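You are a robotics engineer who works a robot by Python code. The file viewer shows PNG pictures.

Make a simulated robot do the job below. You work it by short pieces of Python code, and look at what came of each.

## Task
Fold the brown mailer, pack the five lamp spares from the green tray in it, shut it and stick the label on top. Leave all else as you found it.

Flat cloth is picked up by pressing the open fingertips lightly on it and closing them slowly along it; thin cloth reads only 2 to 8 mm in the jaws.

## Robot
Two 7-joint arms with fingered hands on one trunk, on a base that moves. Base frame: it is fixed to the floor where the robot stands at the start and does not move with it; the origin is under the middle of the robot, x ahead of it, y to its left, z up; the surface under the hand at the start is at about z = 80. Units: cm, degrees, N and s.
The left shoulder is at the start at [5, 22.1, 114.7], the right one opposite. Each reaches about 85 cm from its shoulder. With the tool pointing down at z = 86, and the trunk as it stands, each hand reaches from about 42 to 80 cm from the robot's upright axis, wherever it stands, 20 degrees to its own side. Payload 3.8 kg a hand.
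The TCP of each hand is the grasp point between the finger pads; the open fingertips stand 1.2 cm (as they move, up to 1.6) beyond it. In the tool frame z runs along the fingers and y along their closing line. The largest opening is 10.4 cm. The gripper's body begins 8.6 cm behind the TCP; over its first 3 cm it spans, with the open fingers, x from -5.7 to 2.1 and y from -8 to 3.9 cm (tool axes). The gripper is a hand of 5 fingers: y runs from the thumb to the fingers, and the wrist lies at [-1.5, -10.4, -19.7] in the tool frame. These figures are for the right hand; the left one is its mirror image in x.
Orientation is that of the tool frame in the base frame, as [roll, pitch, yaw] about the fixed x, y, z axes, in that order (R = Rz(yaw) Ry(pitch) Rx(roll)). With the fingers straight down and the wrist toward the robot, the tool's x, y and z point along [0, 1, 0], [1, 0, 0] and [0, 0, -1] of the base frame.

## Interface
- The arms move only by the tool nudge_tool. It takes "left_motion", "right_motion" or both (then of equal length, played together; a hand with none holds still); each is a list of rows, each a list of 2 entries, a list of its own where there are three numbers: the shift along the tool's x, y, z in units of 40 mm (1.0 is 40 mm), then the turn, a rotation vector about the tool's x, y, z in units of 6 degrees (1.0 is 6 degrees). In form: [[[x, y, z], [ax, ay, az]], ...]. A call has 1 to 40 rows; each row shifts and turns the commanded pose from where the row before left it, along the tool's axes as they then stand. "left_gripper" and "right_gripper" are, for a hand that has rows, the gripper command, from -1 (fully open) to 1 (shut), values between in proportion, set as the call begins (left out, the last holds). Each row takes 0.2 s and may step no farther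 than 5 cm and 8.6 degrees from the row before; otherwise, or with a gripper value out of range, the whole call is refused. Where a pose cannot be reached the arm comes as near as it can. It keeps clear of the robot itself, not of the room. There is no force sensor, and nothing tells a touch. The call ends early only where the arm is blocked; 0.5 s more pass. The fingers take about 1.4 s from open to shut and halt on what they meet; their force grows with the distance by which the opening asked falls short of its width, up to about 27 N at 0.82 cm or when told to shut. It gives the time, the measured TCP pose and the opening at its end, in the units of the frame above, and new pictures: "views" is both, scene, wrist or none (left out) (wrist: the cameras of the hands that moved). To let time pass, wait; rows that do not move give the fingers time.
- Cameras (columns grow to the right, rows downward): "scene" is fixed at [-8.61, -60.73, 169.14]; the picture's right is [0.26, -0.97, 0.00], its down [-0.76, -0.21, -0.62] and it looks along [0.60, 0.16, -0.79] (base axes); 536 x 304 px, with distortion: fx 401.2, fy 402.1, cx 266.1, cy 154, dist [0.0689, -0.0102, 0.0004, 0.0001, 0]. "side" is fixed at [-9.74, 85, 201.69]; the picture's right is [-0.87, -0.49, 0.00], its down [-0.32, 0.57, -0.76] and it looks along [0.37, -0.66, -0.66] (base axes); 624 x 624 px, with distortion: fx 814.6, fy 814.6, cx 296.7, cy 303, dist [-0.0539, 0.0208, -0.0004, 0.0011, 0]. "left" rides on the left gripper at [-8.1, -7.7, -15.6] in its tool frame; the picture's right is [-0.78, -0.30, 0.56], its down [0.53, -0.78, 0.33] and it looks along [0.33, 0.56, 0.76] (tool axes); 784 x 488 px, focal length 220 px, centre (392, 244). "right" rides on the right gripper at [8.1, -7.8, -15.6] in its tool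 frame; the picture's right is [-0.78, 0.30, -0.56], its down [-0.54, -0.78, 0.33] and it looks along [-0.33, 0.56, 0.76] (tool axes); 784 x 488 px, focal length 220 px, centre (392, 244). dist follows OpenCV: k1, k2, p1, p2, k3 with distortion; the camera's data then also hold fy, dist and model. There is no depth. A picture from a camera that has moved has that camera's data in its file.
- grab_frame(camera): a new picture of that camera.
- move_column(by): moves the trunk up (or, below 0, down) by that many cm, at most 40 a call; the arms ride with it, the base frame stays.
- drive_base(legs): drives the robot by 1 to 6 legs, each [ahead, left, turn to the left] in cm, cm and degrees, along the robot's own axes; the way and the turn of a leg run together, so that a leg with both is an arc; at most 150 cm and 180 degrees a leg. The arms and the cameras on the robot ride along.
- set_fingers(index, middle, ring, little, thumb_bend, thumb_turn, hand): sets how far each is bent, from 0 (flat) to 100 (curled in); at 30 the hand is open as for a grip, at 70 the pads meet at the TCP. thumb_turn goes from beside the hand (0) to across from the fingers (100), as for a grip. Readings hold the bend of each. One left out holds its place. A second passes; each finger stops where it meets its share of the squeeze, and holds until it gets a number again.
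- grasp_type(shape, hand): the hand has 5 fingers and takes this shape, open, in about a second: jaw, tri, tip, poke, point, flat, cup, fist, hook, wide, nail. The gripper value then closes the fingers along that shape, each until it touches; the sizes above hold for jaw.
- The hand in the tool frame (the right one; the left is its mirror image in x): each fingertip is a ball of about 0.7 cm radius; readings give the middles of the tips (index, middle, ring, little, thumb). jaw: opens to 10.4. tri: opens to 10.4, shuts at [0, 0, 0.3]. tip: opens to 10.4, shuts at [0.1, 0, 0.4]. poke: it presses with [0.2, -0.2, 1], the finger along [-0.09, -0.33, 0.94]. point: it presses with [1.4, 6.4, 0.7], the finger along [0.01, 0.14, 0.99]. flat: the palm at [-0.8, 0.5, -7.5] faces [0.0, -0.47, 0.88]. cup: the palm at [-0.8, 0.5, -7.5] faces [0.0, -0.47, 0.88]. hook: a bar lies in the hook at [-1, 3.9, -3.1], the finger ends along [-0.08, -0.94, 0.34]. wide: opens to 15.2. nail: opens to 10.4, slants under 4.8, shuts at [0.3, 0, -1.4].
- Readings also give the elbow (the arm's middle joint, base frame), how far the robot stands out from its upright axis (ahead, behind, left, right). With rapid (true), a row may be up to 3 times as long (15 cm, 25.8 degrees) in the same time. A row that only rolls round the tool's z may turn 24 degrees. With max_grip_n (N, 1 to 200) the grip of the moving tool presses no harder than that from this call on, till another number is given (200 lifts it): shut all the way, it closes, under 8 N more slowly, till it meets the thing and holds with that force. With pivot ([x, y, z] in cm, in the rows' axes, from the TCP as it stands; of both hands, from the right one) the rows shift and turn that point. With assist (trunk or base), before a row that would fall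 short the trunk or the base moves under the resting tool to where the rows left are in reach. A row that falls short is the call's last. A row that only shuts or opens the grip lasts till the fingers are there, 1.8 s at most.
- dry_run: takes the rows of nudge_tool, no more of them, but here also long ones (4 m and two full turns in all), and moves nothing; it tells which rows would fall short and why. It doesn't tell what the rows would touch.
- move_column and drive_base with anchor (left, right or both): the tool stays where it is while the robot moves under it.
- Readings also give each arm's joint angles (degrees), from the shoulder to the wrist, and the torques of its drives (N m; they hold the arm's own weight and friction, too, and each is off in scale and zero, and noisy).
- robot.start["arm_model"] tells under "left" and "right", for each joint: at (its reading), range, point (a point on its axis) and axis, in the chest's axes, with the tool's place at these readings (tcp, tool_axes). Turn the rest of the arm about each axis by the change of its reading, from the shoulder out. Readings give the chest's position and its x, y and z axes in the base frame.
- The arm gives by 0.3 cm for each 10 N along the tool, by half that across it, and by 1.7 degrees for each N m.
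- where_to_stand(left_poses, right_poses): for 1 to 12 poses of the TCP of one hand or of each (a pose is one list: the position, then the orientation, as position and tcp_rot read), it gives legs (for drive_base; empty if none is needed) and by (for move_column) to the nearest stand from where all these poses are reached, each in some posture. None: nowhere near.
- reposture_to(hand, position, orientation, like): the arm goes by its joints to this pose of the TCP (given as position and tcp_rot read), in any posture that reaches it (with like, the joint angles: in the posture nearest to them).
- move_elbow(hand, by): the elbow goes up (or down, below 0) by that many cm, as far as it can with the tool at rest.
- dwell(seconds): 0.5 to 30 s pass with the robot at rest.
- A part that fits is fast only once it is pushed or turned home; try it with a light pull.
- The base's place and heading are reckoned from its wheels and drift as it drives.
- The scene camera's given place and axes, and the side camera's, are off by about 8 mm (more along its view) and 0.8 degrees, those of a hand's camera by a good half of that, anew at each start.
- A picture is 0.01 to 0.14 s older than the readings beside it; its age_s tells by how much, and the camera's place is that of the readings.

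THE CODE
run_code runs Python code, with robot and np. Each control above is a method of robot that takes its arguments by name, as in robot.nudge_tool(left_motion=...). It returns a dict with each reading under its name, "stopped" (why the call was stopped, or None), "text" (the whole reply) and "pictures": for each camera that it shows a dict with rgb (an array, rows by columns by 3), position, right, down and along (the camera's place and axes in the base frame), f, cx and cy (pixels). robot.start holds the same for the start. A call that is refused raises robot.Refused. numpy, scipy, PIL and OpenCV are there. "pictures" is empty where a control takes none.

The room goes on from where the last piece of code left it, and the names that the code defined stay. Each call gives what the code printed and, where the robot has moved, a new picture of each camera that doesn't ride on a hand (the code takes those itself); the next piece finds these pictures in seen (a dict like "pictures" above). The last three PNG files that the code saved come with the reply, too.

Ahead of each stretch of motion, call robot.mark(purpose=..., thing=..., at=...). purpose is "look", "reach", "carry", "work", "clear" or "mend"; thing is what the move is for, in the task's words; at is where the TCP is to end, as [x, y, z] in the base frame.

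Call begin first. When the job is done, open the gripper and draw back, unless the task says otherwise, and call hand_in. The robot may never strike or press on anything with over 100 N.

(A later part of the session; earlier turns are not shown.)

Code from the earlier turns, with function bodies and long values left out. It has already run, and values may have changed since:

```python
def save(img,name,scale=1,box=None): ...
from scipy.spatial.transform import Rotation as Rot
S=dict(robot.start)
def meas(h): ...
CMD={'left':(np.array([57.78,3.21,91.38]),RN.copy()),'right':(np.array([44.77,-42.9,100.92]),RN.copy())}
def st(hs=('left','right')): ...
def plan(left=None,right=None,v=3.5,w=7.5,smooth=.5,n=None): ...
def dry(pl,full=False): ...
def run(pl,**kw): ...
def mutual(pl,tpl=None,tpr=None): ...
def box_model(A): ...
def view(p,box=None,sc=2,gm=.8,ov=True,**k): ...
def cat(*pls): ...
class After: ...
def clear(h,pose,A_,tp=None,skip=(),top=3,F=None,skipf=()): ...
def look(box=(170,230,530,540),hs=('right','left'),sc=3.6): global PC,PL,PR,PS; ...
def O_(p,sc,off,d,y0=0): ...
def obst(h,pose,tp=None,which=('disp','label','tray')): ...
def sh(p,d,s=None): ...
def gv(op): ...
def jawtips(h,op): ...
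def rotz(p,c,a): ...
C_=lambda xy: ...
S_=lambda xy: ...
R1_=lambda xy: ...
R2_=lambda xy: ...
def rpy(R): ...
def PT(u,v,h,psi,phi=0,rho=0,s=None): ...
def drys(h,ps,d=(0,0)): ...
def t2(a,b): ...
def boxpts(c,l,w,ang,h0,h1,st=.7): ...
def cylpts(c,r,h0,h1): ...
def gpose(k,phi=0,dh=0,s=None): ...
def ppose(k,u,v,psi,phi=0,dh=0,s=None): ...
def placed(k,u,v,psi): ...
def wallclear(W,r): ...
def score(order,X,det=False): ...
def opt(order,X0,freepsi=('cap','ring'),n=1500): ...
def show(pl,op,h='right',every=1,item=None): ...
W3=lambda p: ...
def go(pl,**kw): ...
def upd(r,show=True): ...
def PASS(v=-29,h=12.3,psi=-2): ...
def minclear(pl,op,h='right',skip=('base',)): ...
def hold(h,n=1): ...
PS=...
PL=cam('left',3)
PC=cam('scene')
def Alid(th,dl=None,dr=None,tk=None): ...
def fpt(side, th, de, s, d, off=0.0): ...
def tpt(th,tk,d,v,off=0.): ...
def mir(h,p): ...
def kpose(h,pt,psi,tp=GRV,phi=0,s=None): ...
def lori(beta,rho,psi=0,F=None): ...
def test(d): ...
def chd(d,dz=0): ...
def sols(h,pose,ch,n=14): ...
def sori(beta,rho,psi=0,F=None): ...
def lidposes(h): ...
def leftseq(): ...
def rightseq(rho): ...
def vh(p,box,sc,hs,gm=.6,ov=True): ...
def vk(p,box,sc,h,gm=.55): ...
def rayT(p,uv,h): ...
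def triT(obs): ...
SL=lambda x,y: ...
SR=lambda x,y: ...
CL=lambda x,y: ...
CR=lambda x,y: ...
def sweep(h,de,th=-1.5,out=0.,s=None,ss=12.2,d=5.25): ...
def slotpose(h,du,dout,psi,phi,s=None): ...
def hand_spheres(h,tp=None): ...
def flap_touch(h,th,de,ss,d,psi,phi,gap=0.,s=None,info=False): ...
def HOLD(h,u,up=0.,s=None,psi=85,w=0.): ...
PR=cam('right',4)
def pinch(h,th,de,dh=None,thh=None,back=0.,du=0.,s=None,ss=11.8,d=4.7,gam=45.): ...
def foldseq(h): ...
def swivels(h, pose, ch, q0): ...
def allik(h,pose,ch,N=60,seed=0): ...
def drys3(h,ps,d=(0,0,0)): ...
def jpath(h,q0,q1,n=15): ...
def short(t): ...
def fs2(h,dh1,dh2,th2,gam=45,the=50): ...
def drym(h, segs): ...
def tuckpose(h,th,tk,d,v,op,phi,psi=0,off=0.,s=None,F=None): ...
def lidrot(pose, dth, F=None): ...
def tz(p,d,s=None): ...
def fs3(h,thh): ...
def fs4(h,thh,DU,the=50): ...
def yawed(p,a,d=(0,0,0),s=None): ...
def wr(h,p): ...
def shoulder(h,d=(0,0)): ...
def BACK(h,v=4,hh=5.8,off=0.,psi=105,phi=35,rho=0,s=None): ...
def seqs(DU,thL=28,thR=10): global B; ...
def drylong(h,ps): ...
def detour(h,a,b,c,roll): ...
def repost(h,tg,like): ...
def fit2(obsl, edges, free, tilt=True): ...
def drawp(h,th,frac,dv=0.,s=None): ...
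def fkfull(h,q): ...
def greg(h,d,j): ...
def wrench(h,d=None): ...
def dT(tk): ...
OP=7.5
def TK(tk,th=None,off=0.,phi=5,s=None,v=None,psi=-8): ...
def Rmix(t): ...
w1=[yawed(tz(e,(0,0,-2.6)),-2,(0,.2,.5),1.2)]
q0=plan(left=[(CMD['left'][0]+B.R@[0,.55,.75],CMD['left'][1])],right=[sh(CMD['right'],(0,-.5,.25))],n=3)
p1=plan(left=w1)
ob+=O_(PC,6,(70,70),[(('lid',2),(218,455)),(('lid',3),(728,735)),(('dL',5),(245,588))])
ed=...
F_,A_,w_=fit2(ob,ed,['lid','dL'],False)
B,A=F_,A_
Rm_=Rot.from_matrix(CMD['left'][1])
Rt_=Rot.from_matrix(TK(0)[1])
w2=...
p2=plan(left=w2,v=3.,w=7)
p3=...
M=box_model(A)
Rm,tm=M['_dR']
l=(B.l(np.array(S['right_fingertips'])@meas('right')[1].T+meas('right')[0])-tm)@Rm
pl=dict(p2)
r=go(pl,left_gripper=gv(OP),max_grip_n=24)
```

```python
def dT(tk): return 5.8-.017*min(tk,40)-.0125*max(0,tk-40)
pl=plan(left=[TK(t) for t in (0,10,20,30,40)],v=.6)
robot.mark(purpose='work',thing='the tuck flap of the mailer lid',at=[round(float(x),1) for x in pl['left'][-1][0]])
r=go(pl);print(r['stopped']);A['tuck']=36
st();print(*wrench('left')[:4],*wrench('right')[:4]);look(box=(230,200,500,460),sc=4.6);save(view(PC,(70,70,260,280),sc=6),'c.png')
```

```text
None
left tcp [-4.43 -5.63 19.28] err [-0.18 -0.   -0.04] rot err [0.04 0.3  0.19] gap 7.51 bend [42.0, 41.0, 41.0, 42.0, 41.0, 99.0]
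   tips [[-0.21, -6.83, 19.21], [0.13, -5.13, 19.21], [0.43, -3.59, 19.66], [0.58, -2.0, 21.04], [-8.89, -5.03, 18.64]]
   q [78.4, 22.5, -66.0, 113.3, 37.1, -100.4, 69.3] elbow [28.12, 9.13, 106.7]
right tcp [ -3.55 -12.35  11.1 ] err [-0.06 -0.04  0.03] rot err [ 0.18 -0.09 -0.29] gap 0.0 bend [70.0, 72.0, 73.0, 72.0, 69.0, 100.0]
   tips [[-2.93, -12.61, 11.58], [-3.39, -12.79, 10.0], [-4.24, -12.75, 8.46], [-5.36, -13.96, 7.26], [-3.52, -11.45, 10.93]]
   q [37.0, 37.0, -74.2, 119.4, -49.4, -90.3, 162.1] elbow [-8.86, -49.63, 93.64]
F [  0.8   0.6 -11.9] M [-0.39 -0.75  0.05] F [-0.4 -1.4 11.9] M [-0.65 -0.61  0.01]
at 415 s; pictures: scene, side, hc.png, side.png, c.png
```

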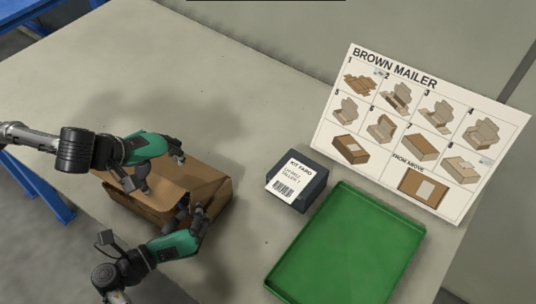

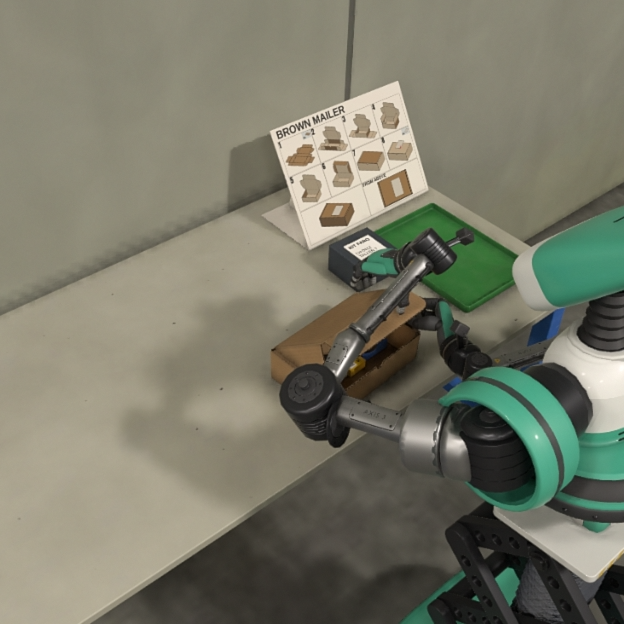

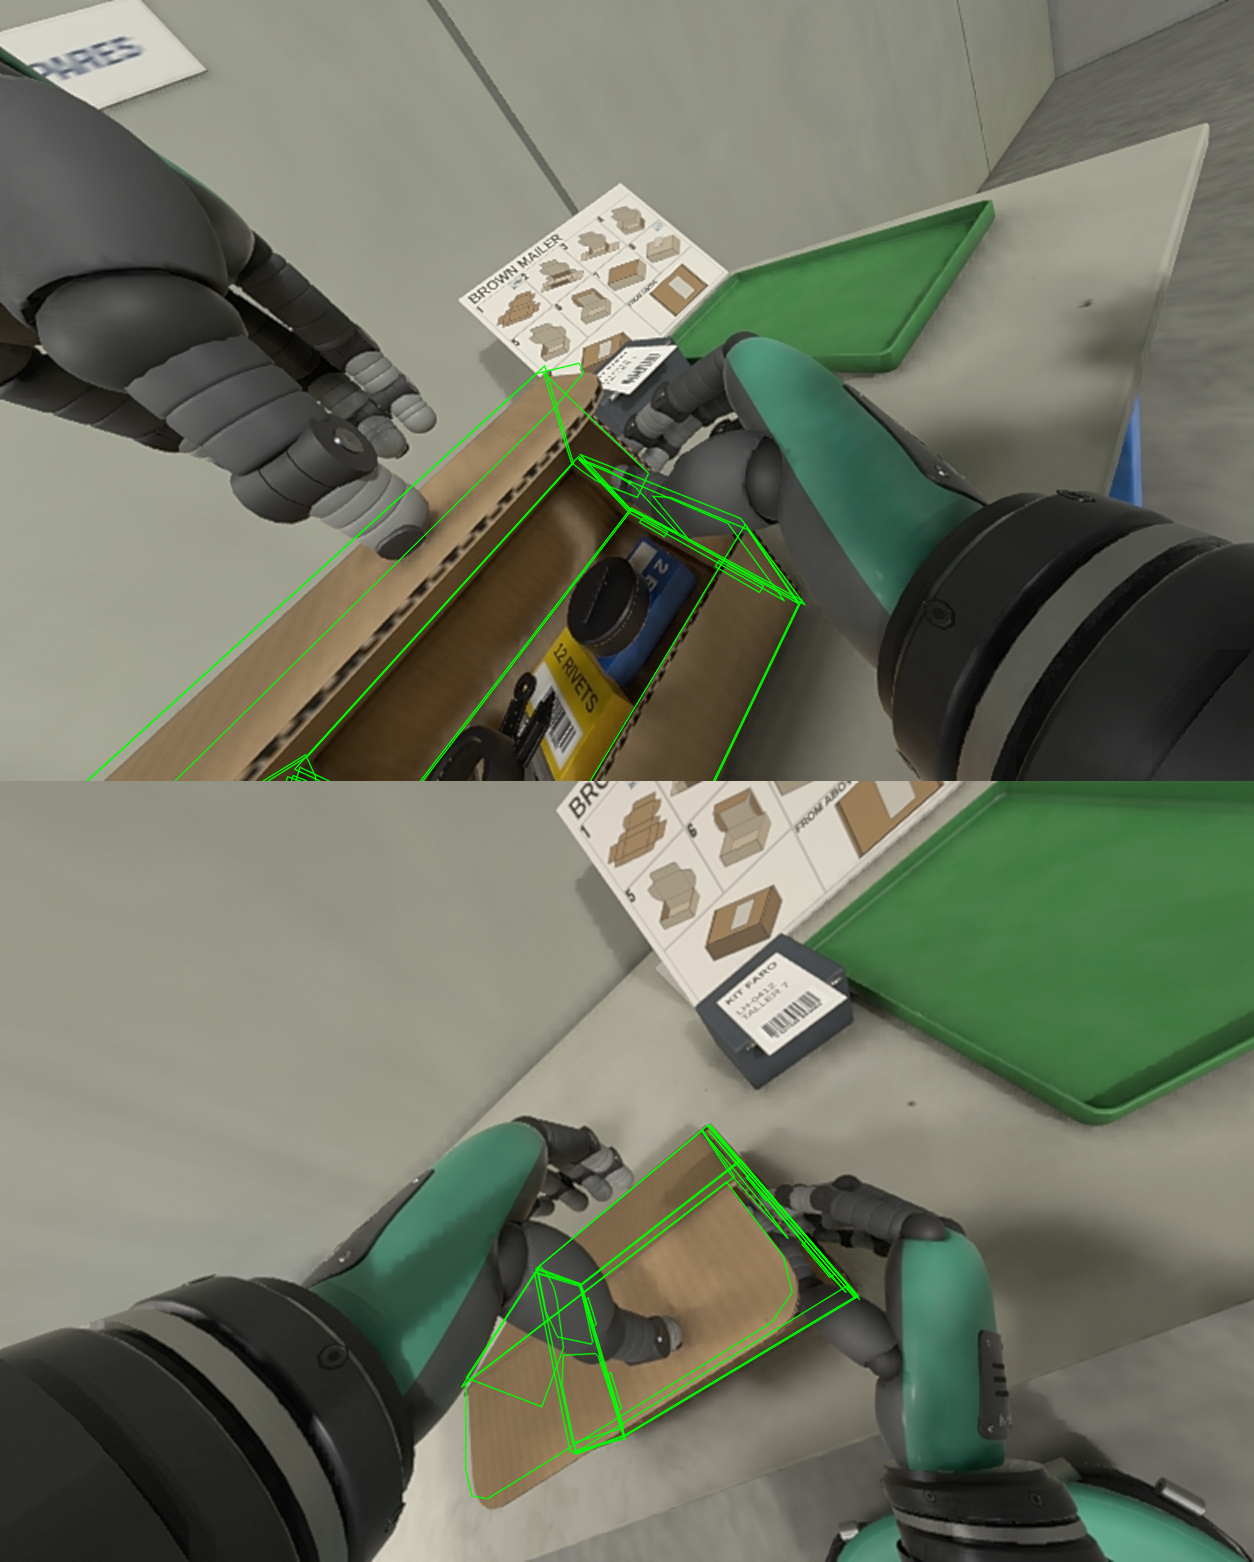

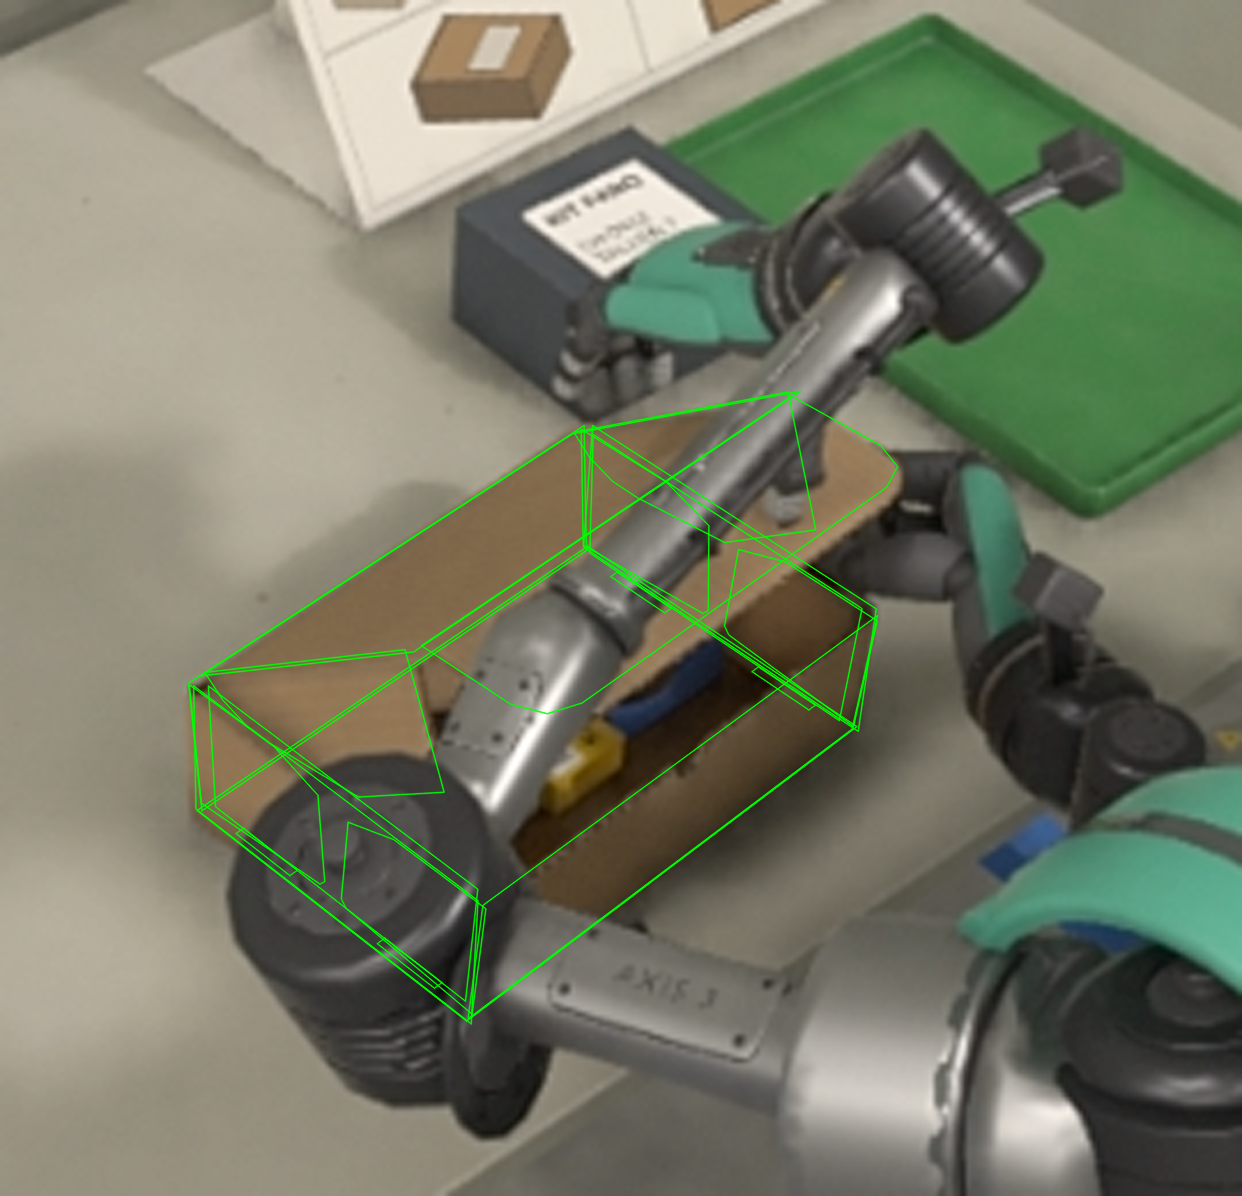

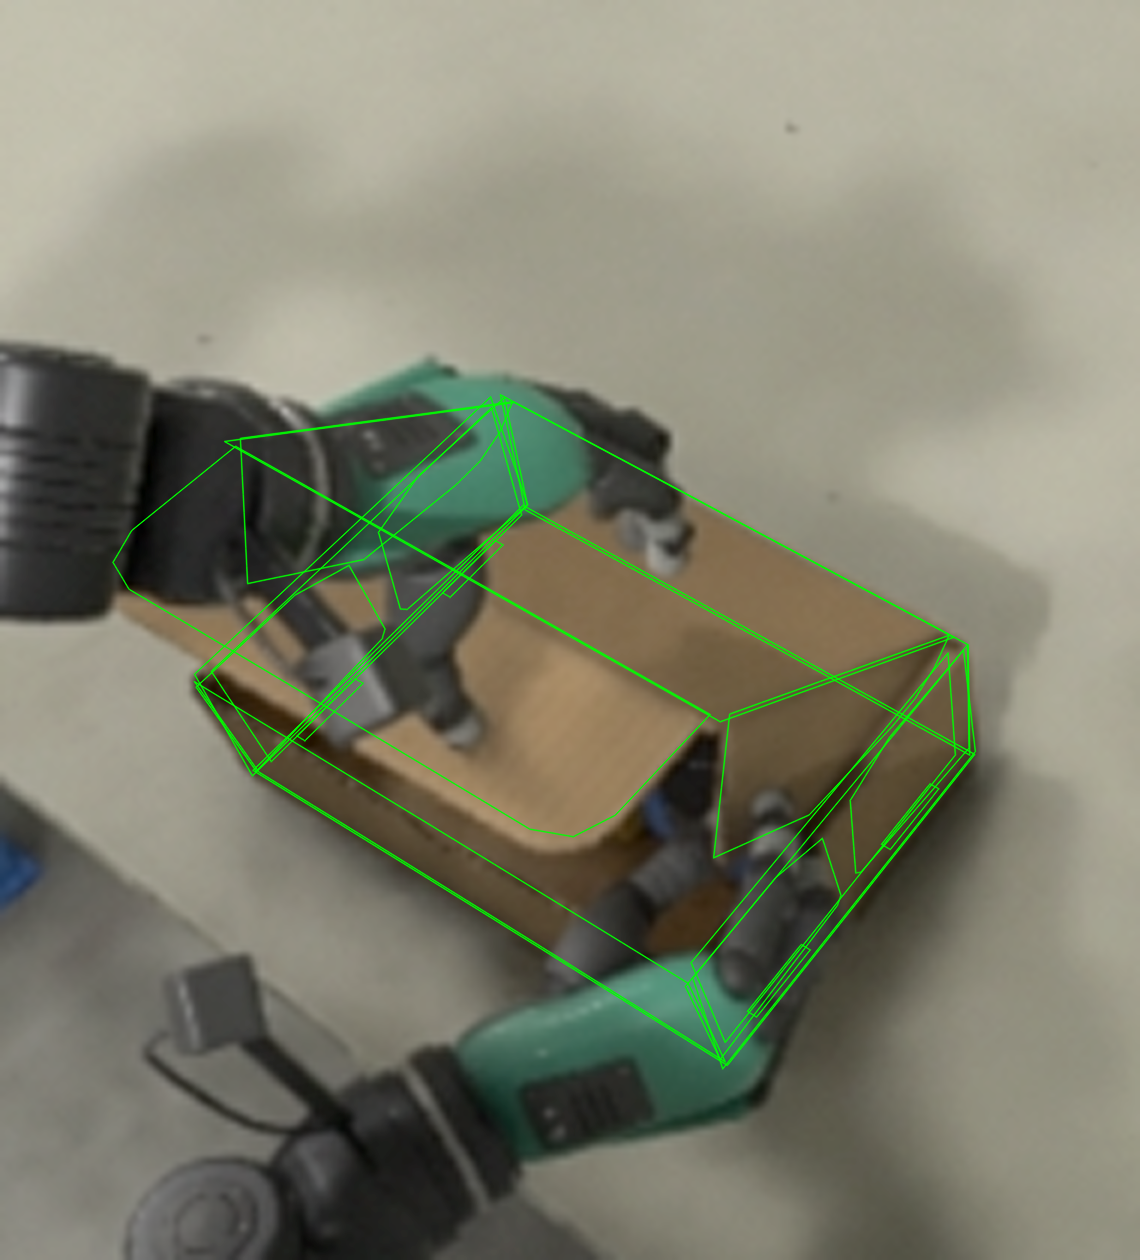

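```python
ed=O_(PR,1.6,(0,0),[(('tuck',4,5),(300,718)),(('tuck',4,5),(520,482)),(('lid',2,3),(120,765)),(('lid',2,3),(470,445)),(('front',2,3),(735,555)),(('front',2,3),(610,765))])+O_(PL,1.6,(0,0),[(('tuck',4,5),(560,1468)),(('tuck',4,5),(740,1358))],781)+O_(PC,6,(70,70),[(('tuck',4,5),(180,650)),(('tuck',4,5),(480,828))])
ob=O_(PR,1.6,(0,0),[(('lid',3),(548,375))])+O_(PS,4.6,(230,200),[(('sL',1),(192,805)),(('sL',2),(193,685)),(('front',3),(880,615)),(('lid',2),(412,660))])+O_(PC,6,(70,70),[(('lid',3),(725,730)),(('sR',1),(975,750))])+O_(PL,1.6,(0,0),[(('lid',2),(468,1385)),(('front',3),(853,1295))],781)
F_,A_,w_=fit2(ob,ed,['lid','tuck'],False)
B,A=F_,A_;TH=A['back']+A['lid']-90
print([(tk,clear('right',meas('right'),Alid(TH,tk=tk),'shut',top=1,skip=[k for k in box_model(A) if k!='tuck'])[0]) for tk in(60,70,80,90,100)])
eR=meas('right')
wr1=[yawed(tz(eR,(0,0,-3.0)),2,(0,-.2,.6),1.2)]
BK=BACK('right',v=-5.5,off=.45,psi=80,phi=15,rho=-5)
Rm2=Rot.from_matrix(wr1[0][1]);dR2=(Rot.from_matrix(BK[1])*Rm2.inv()).as_rotvec();print('turn',np.degrees(np.linalg.norm(dR2)))
Rmix2=lambda t:(Rot.from_rotvec(dR2*t)*Rm2).as_matrix()
wr2=[(B.w((-6.6,-16,12.8)),Rmix2(.06)),(B.w((-1,-18,13)),Rmix2(.25)),(B.w((8,-16,12.5)),Rmix2(.6)),(B.w((13,-10,10)),Rmix2(.9)),sh(BK,(2,0,.3)),sh(BK,(.5,0,0),.8)]
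q1=plan(right=wr1)
with After(q1): q2=plan(right=wr2,v=3.,w=7.5)
A45=Alid(TH,tk=48)
print([clear('right',p,A45,jawtips('right',3.),top=1)[0][0] for p in q1['right']+q2['right']]);print([clear('right',p,A45,'shut',top=1)[0][0] for p in q2['right']],min(obst('right',p,'shut')[0] for p in q2['right']))
dry(cat(q1,q2));print([round(float(np.linalg.norm(wr('right',p)-shoulder('right'))),0) for p in q2['right']])
print(mutual({'left':[TK(48)]*len(q2['right']),'right':q2['right']},jawtips('left',OP),'shut'))
t1=TK(105,phi=-2);print(mutual({'left':[TK(48),TK(80),t1,lidrot(t1,10),lidrot(t1,21)],'right':[BK]*5},jawtips('left',OP),'shut'))
```

```text
in B0 [5.45 1.01 0.  ] yaw -1.66 tilt [-0. -0.] {'lid': 57.3, 'tuck': 38.3} theta 51.8 resid [2.4 1.3 0.3 1.5 0.5 3.1 1.6 5.  3.5 0.8 2.  0.1 0.3 0.  1.5 1.3 1.5 1.9 0.6]
[(60, (1.7, 'tuck', 'thumb')), (70, (0.9, 'tuck', 'thumb')), (80, (0.4, 'tuck', 'thumb')), (90, (-0.0, 'tuck', 'thumb')), (100, (-0.3, 'tuck', 'thumb'))]
turn 138.7120510475943
[0.6, 0.3, -0.0, 0.4, 0.6, 0.7, 1.7, 2.3, 2.8, 3.6, 4.1, 4.1, 4.1, 4.1, 4.1, 4.0, 4.0, 3.6, 2.8, 2.0, 1.7, 1.9, 2.4, 2.0, 1.5, 0.8, 0.2, 0.1]
[1.3, 2.8, 3.5, 3.9, 4.6, 5.0, 4.6, 4.3, 4.0, 3.9, 3.9, 4.0, 3.8, 3.3, 2.8, 2.7, 2.8, 3.1, 2.5, 1.7, 1.0, 0.4, 0.3] (4.2, 'label', 'little')
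28 rows: every row is in reach
[33.0, 31.0, 31.0, 32.0, 34.0, 35.0, 37.0, 38.0, 40.0, 42.0, 44.0, 47.0, 49.0, 50.0, 52.0, 54.0, 56.0, 58.0, 59.0, 60.0, 60.0, 59.0, 59.0]
(6.8, 20, 'index', 'cam')
(3.5, 2, 'middle', 'palm')
at 415 s; pictures: scene, side
```

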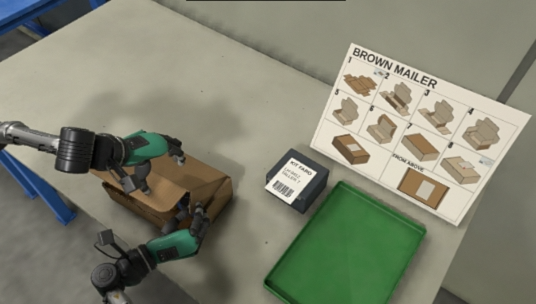

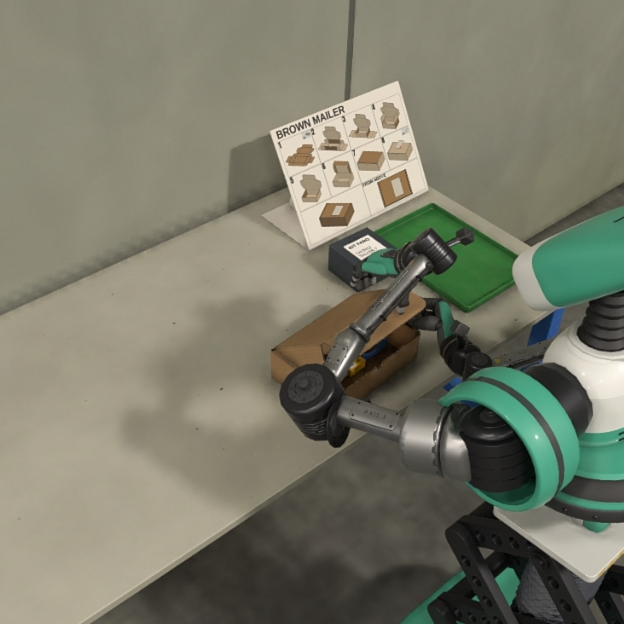

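```python
pl=plan(left=[TK(t) for t in (50,60,70,81)],v=.65)
robot.mark(purpose='work',thing='the tuck flap of the mailer lid',at=[round(float(x),1) for x in pl['left'][-1][0]])
r=go(pl);print(r['stopped']);A['tuck']=79
st();print(*wrench('left')[:4],*wrench('right')[:4]);look(box=(230,200,500,460),sc=4.6);save(view(PC,(70,70,260,280),sc=6),'c.png')
```

```text
None
left tcp [-3.34 -5.62 15.87] err [-0.1   0.01  0.05] rot err [0.08 0.59 0.07] gap 7.51 bend [42.0, 41.0, 41.0, 42.0, 41.0, 99.0]
   tips [[0.87, -6.83, 15.77], [1.22, -5.13, 15.78], [1.52, -3.59, 16.23], [1.68, -2.0, 17.61], [-8.05, -4.96, 15.2]]
   q [75.1, 24.0, -68.3, 112.5, 34.1, -95.9, 68.6] elbow [27.87, 9.67, 105.43]
right tcp [ -3.14 -12.53  11.11] err [-0.04 -0.06  0.04] rot err [ 0.16 -0.14 -0.38] gap 0.0 bend [70.0, 71.0, 73.0, 72.0, 69.0, 100.0]
   tips [[-2.53, -12.77, 11.59], [-2.96, -12.9, 10.01], [-3.83, -12.93, 8.47], [-4.88, -14.12, 7.42], [-3.13, -11.63, 10.94]]
   q [37.0, 37.0, -74.1, 119.4, -49.3, -90.3, 162.1] elbow [-9.43, -49.63, 93.21]
F [  2.3   1.2 -11.5] M [-0.39 -0.85  0.03] F [ 0.8  0.7 13.2] M [-0.66 -0.76 -0.45]
at 417 s; pictures: scene, side, hc.png, side.png, c.png
```

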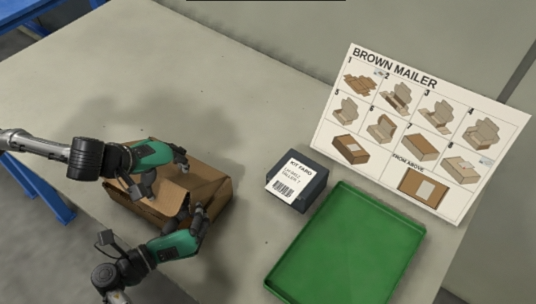

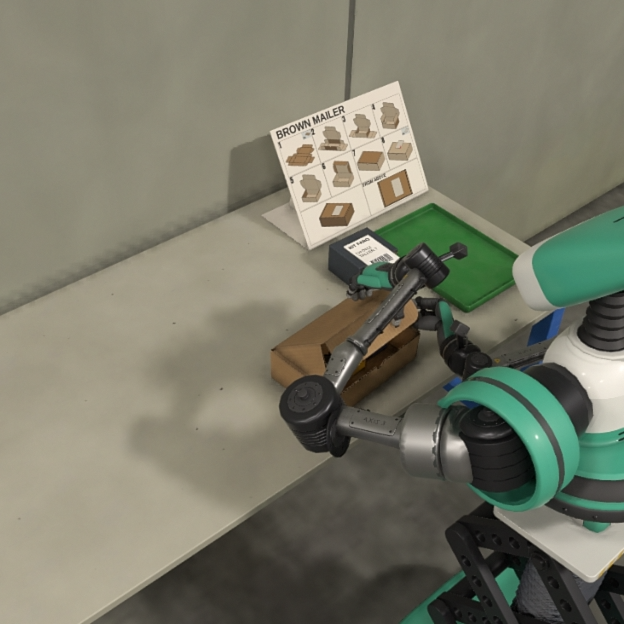

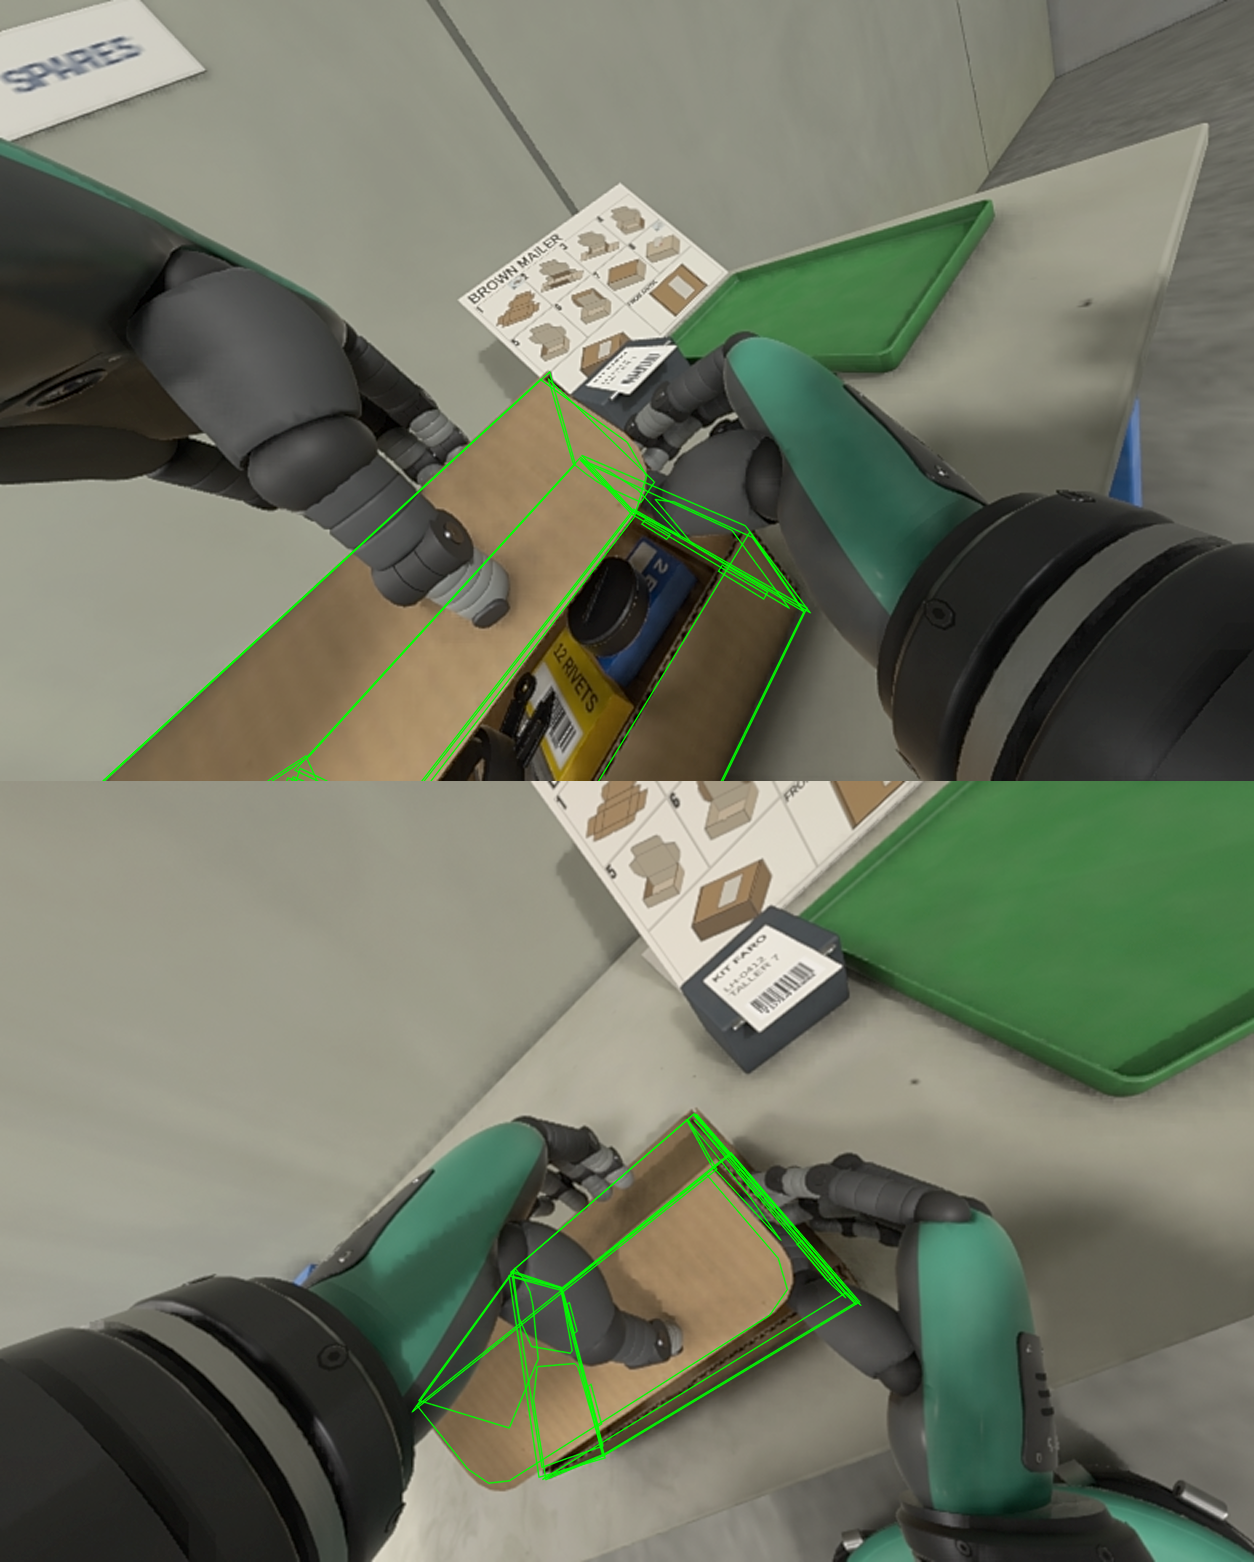

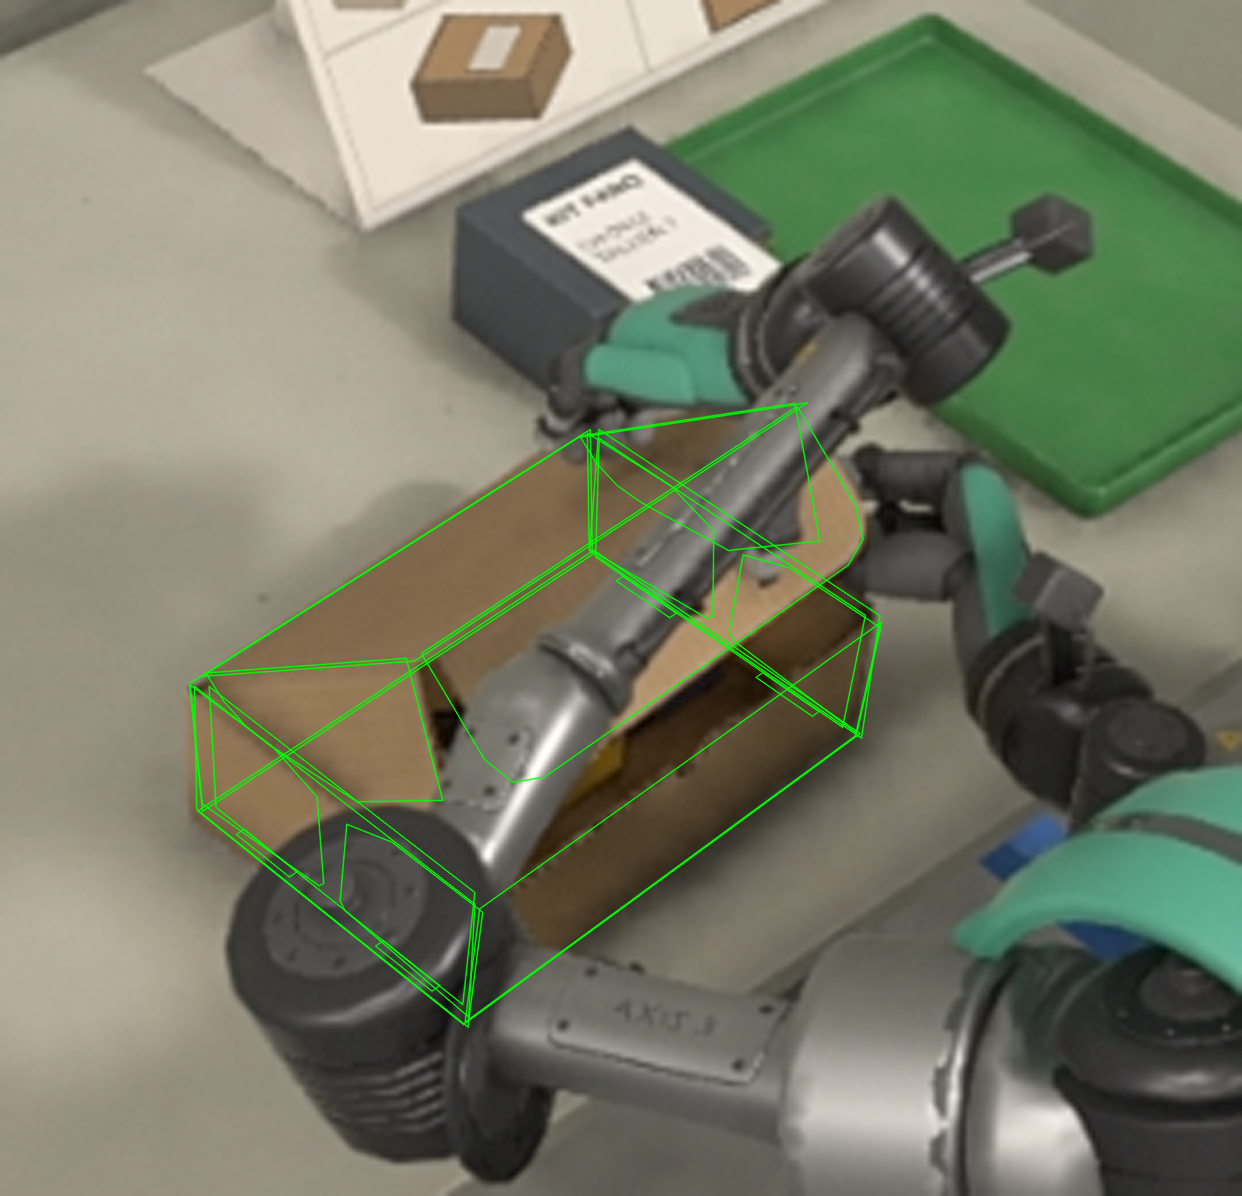

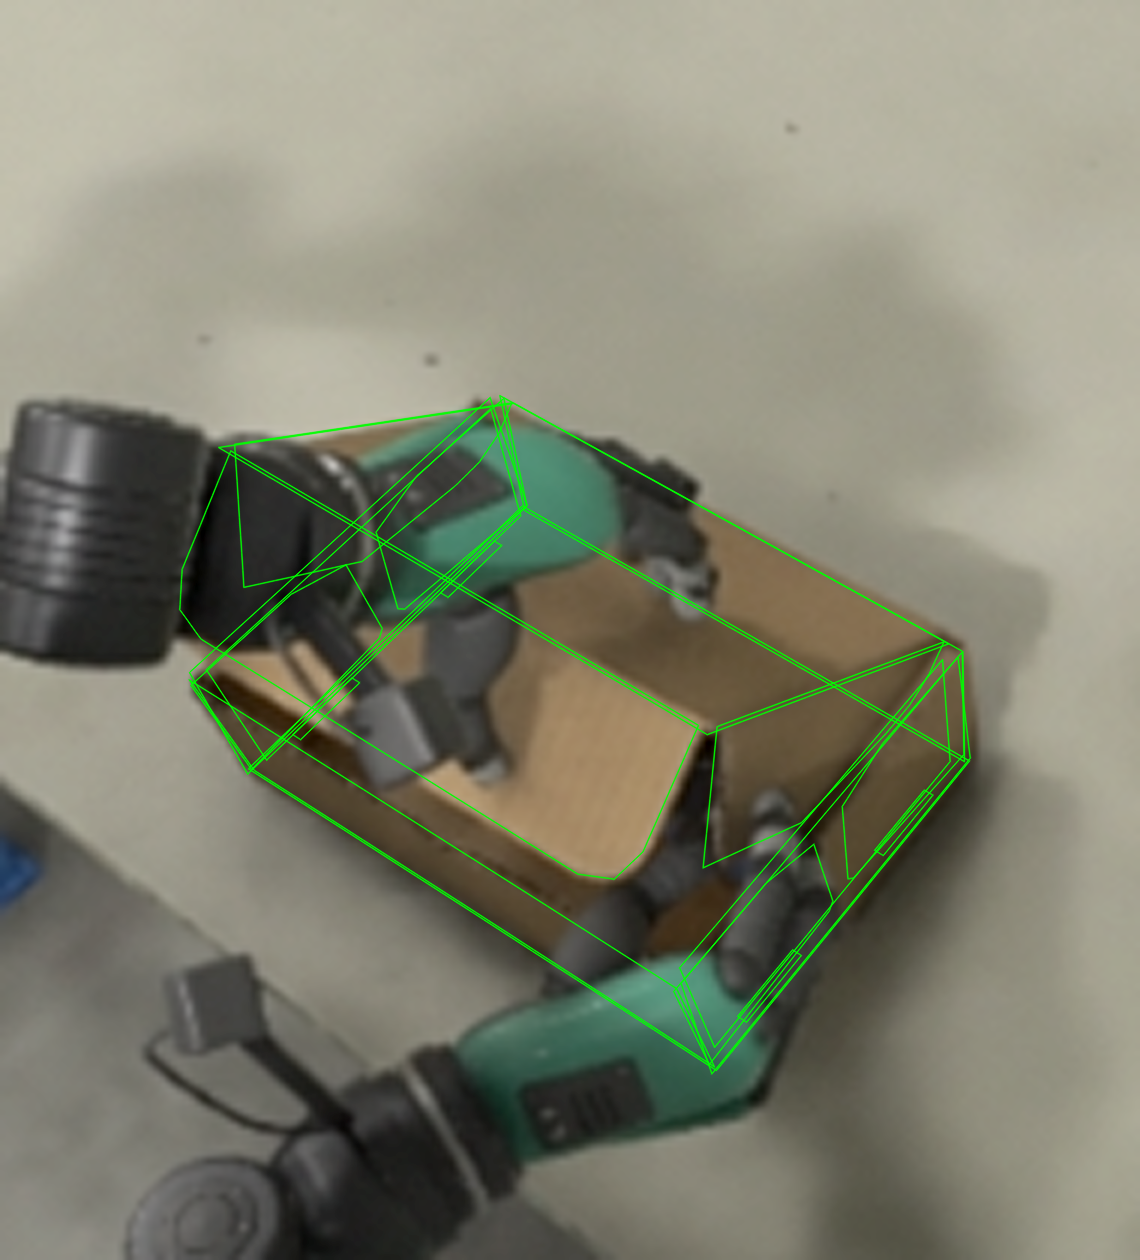

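```python
eR=meas('right');A52=Alid(TH,tk=52)
for dv,dh,op in((-.2,.6,3.),(-.6,.6,3.),(-.8,.3,2.5),(-.6,1.,2.5)):
    wr1=[yawed(tz(eR,(0,0,-3.0)),2,(0,dv,dh),1.2)];q1=plan(right=wr1)
    print(dv,dh,op,[clear('right',p,A52,jawtips('right',op),top=2) for p in q1['right']])
```

```text
-0.2 0.6 3.0 [[(0.6, 'dR', 'thumb'), (1.9, 'dR', 'index')], [(0.3, 'dR', 'thumb'), (2.2, 'dR', 'index')], [(-0.0, 'dR', 'thumb'), (2.5, 'tuck', 'thumb')], [(0.4, 'dR', 'thumb'), (2.5, 'tuck', 'thumb')], [(0.6, 'dR', 'thumb'), (2.5, 'tuck', 'thumb')]]
-0.6 0.6 3.0 [[(0.5, 'dR', 'thumb'), (1.9, 'dR', 'index')], [(0.1, 'dR', 'thumb'), (2.3, 'dR', 'index')], [(-0.3, 'dR', 'thumb'), (2.5, 'tuck', 'thumb')], [(0.3, 'dR', 'thumb'), (2.6, 'tuck', 'thumb')], [(0.5, 'dR', 'thumb'), (2.6, 'tuck', 'thumb')]]
-0.8 0.3 2.5 [[(0.3, 'dR', 'thumb'), (1.7, 'dR', 'index')], [(-0.1, 'dR', 'thumb'), (2.1, 'dR', 'index')], [(-0.6, 'dR', 'thumb'), (2.7, 'dR', 'index')], [(0.3, 'dR', 'thumb'), (2.9, 'tuck', 'thumb')], [(0.5, 'dR', 'thumb'), (3.0, 'tuck', 'thumb')]]
-0.6 1.0 2.5 [[(0.3, 'dR', 'thumb'), (1.7, 'dR', 'index')], [(-0.1, 'dR', 'thumb'), (2.1, 'dR', 'index')], [(-0.4, 'dR', 'thumb'), (2.3, 'tuck', 'thumb')], [(0.4, 'dR', 'thumb'), (2.3, 'tuck', 'thumb')], [(0.6, 'dR', 'thumb'), (2.3, 'tuck', 'thumb')]]
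at 417 s; pictures: none, as the robot has not moved
```

```python
wr1=[yawed(tz(eR,(0,0,-3.2)),2,(0,.35,.7),1.2)]
pl=plan(left=[TK(t) for t in (70,60,53)],v=.9)
robot.mark(purpose='clear',thing='the right dust flap of the mailer lid',at=[round(float(x),1) for x in wr1[0][0]])
r=go(pl)
r=run({'right':[CMD['right']]*2},right_gripper=gv(3.))
q1=plan(right=wr1);r=go(q1);print(r['stopped']);A['tuck']=52
st();look(box=(230,200,500,460),sc=4.6);save(view(PC,(70,70,260,280),sc=6),'c.png')
```

```text
None
left tcp [-4.39 -5.61 17.81] err [-0.08  0.02 -0.07] rot err [0.15 0.38 0.07] gap 7.49 bend [42.0, 41.0, 41.0, 42.0, 41.0, 99.0]
   tips [[-0.17, -6.82, 17.73], [0.17, -5.12, 17.74], [0.47, -3.58, 18.19], [0.63, -1.99, 19.57], [-8.91, -4.95, 17.14]]
   q [77.5, 23.8, -67.7, 114.8, 36.4, -98.8, 69.8] elbow [28.06, 9.41, 106.48]
right tcp [ -6.06 -12.94  12.57] err [0.07 0.17 0.07] rot err [-0.05  0.12 -0.11] gap 2.75 bend [58.0, 59.0, 59.0, 58.0, 59.0, 100.0]
   tips [[-4.76, -14.73, 13.44], [-5.09, -15.14, 11.84], [-5.62, -15.73, 10.36], [-6.9, -16.74, 9.21], [-6.6, -10.79, 12.07]]
   q [34.9, 41.6, -74.4, 127.5, -50.6, -91.4, 160.2] elbow [-11.42, -50.93, 94.3]
at 422 s; pictures: scene, side, hc.png, side.png, c.png
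```

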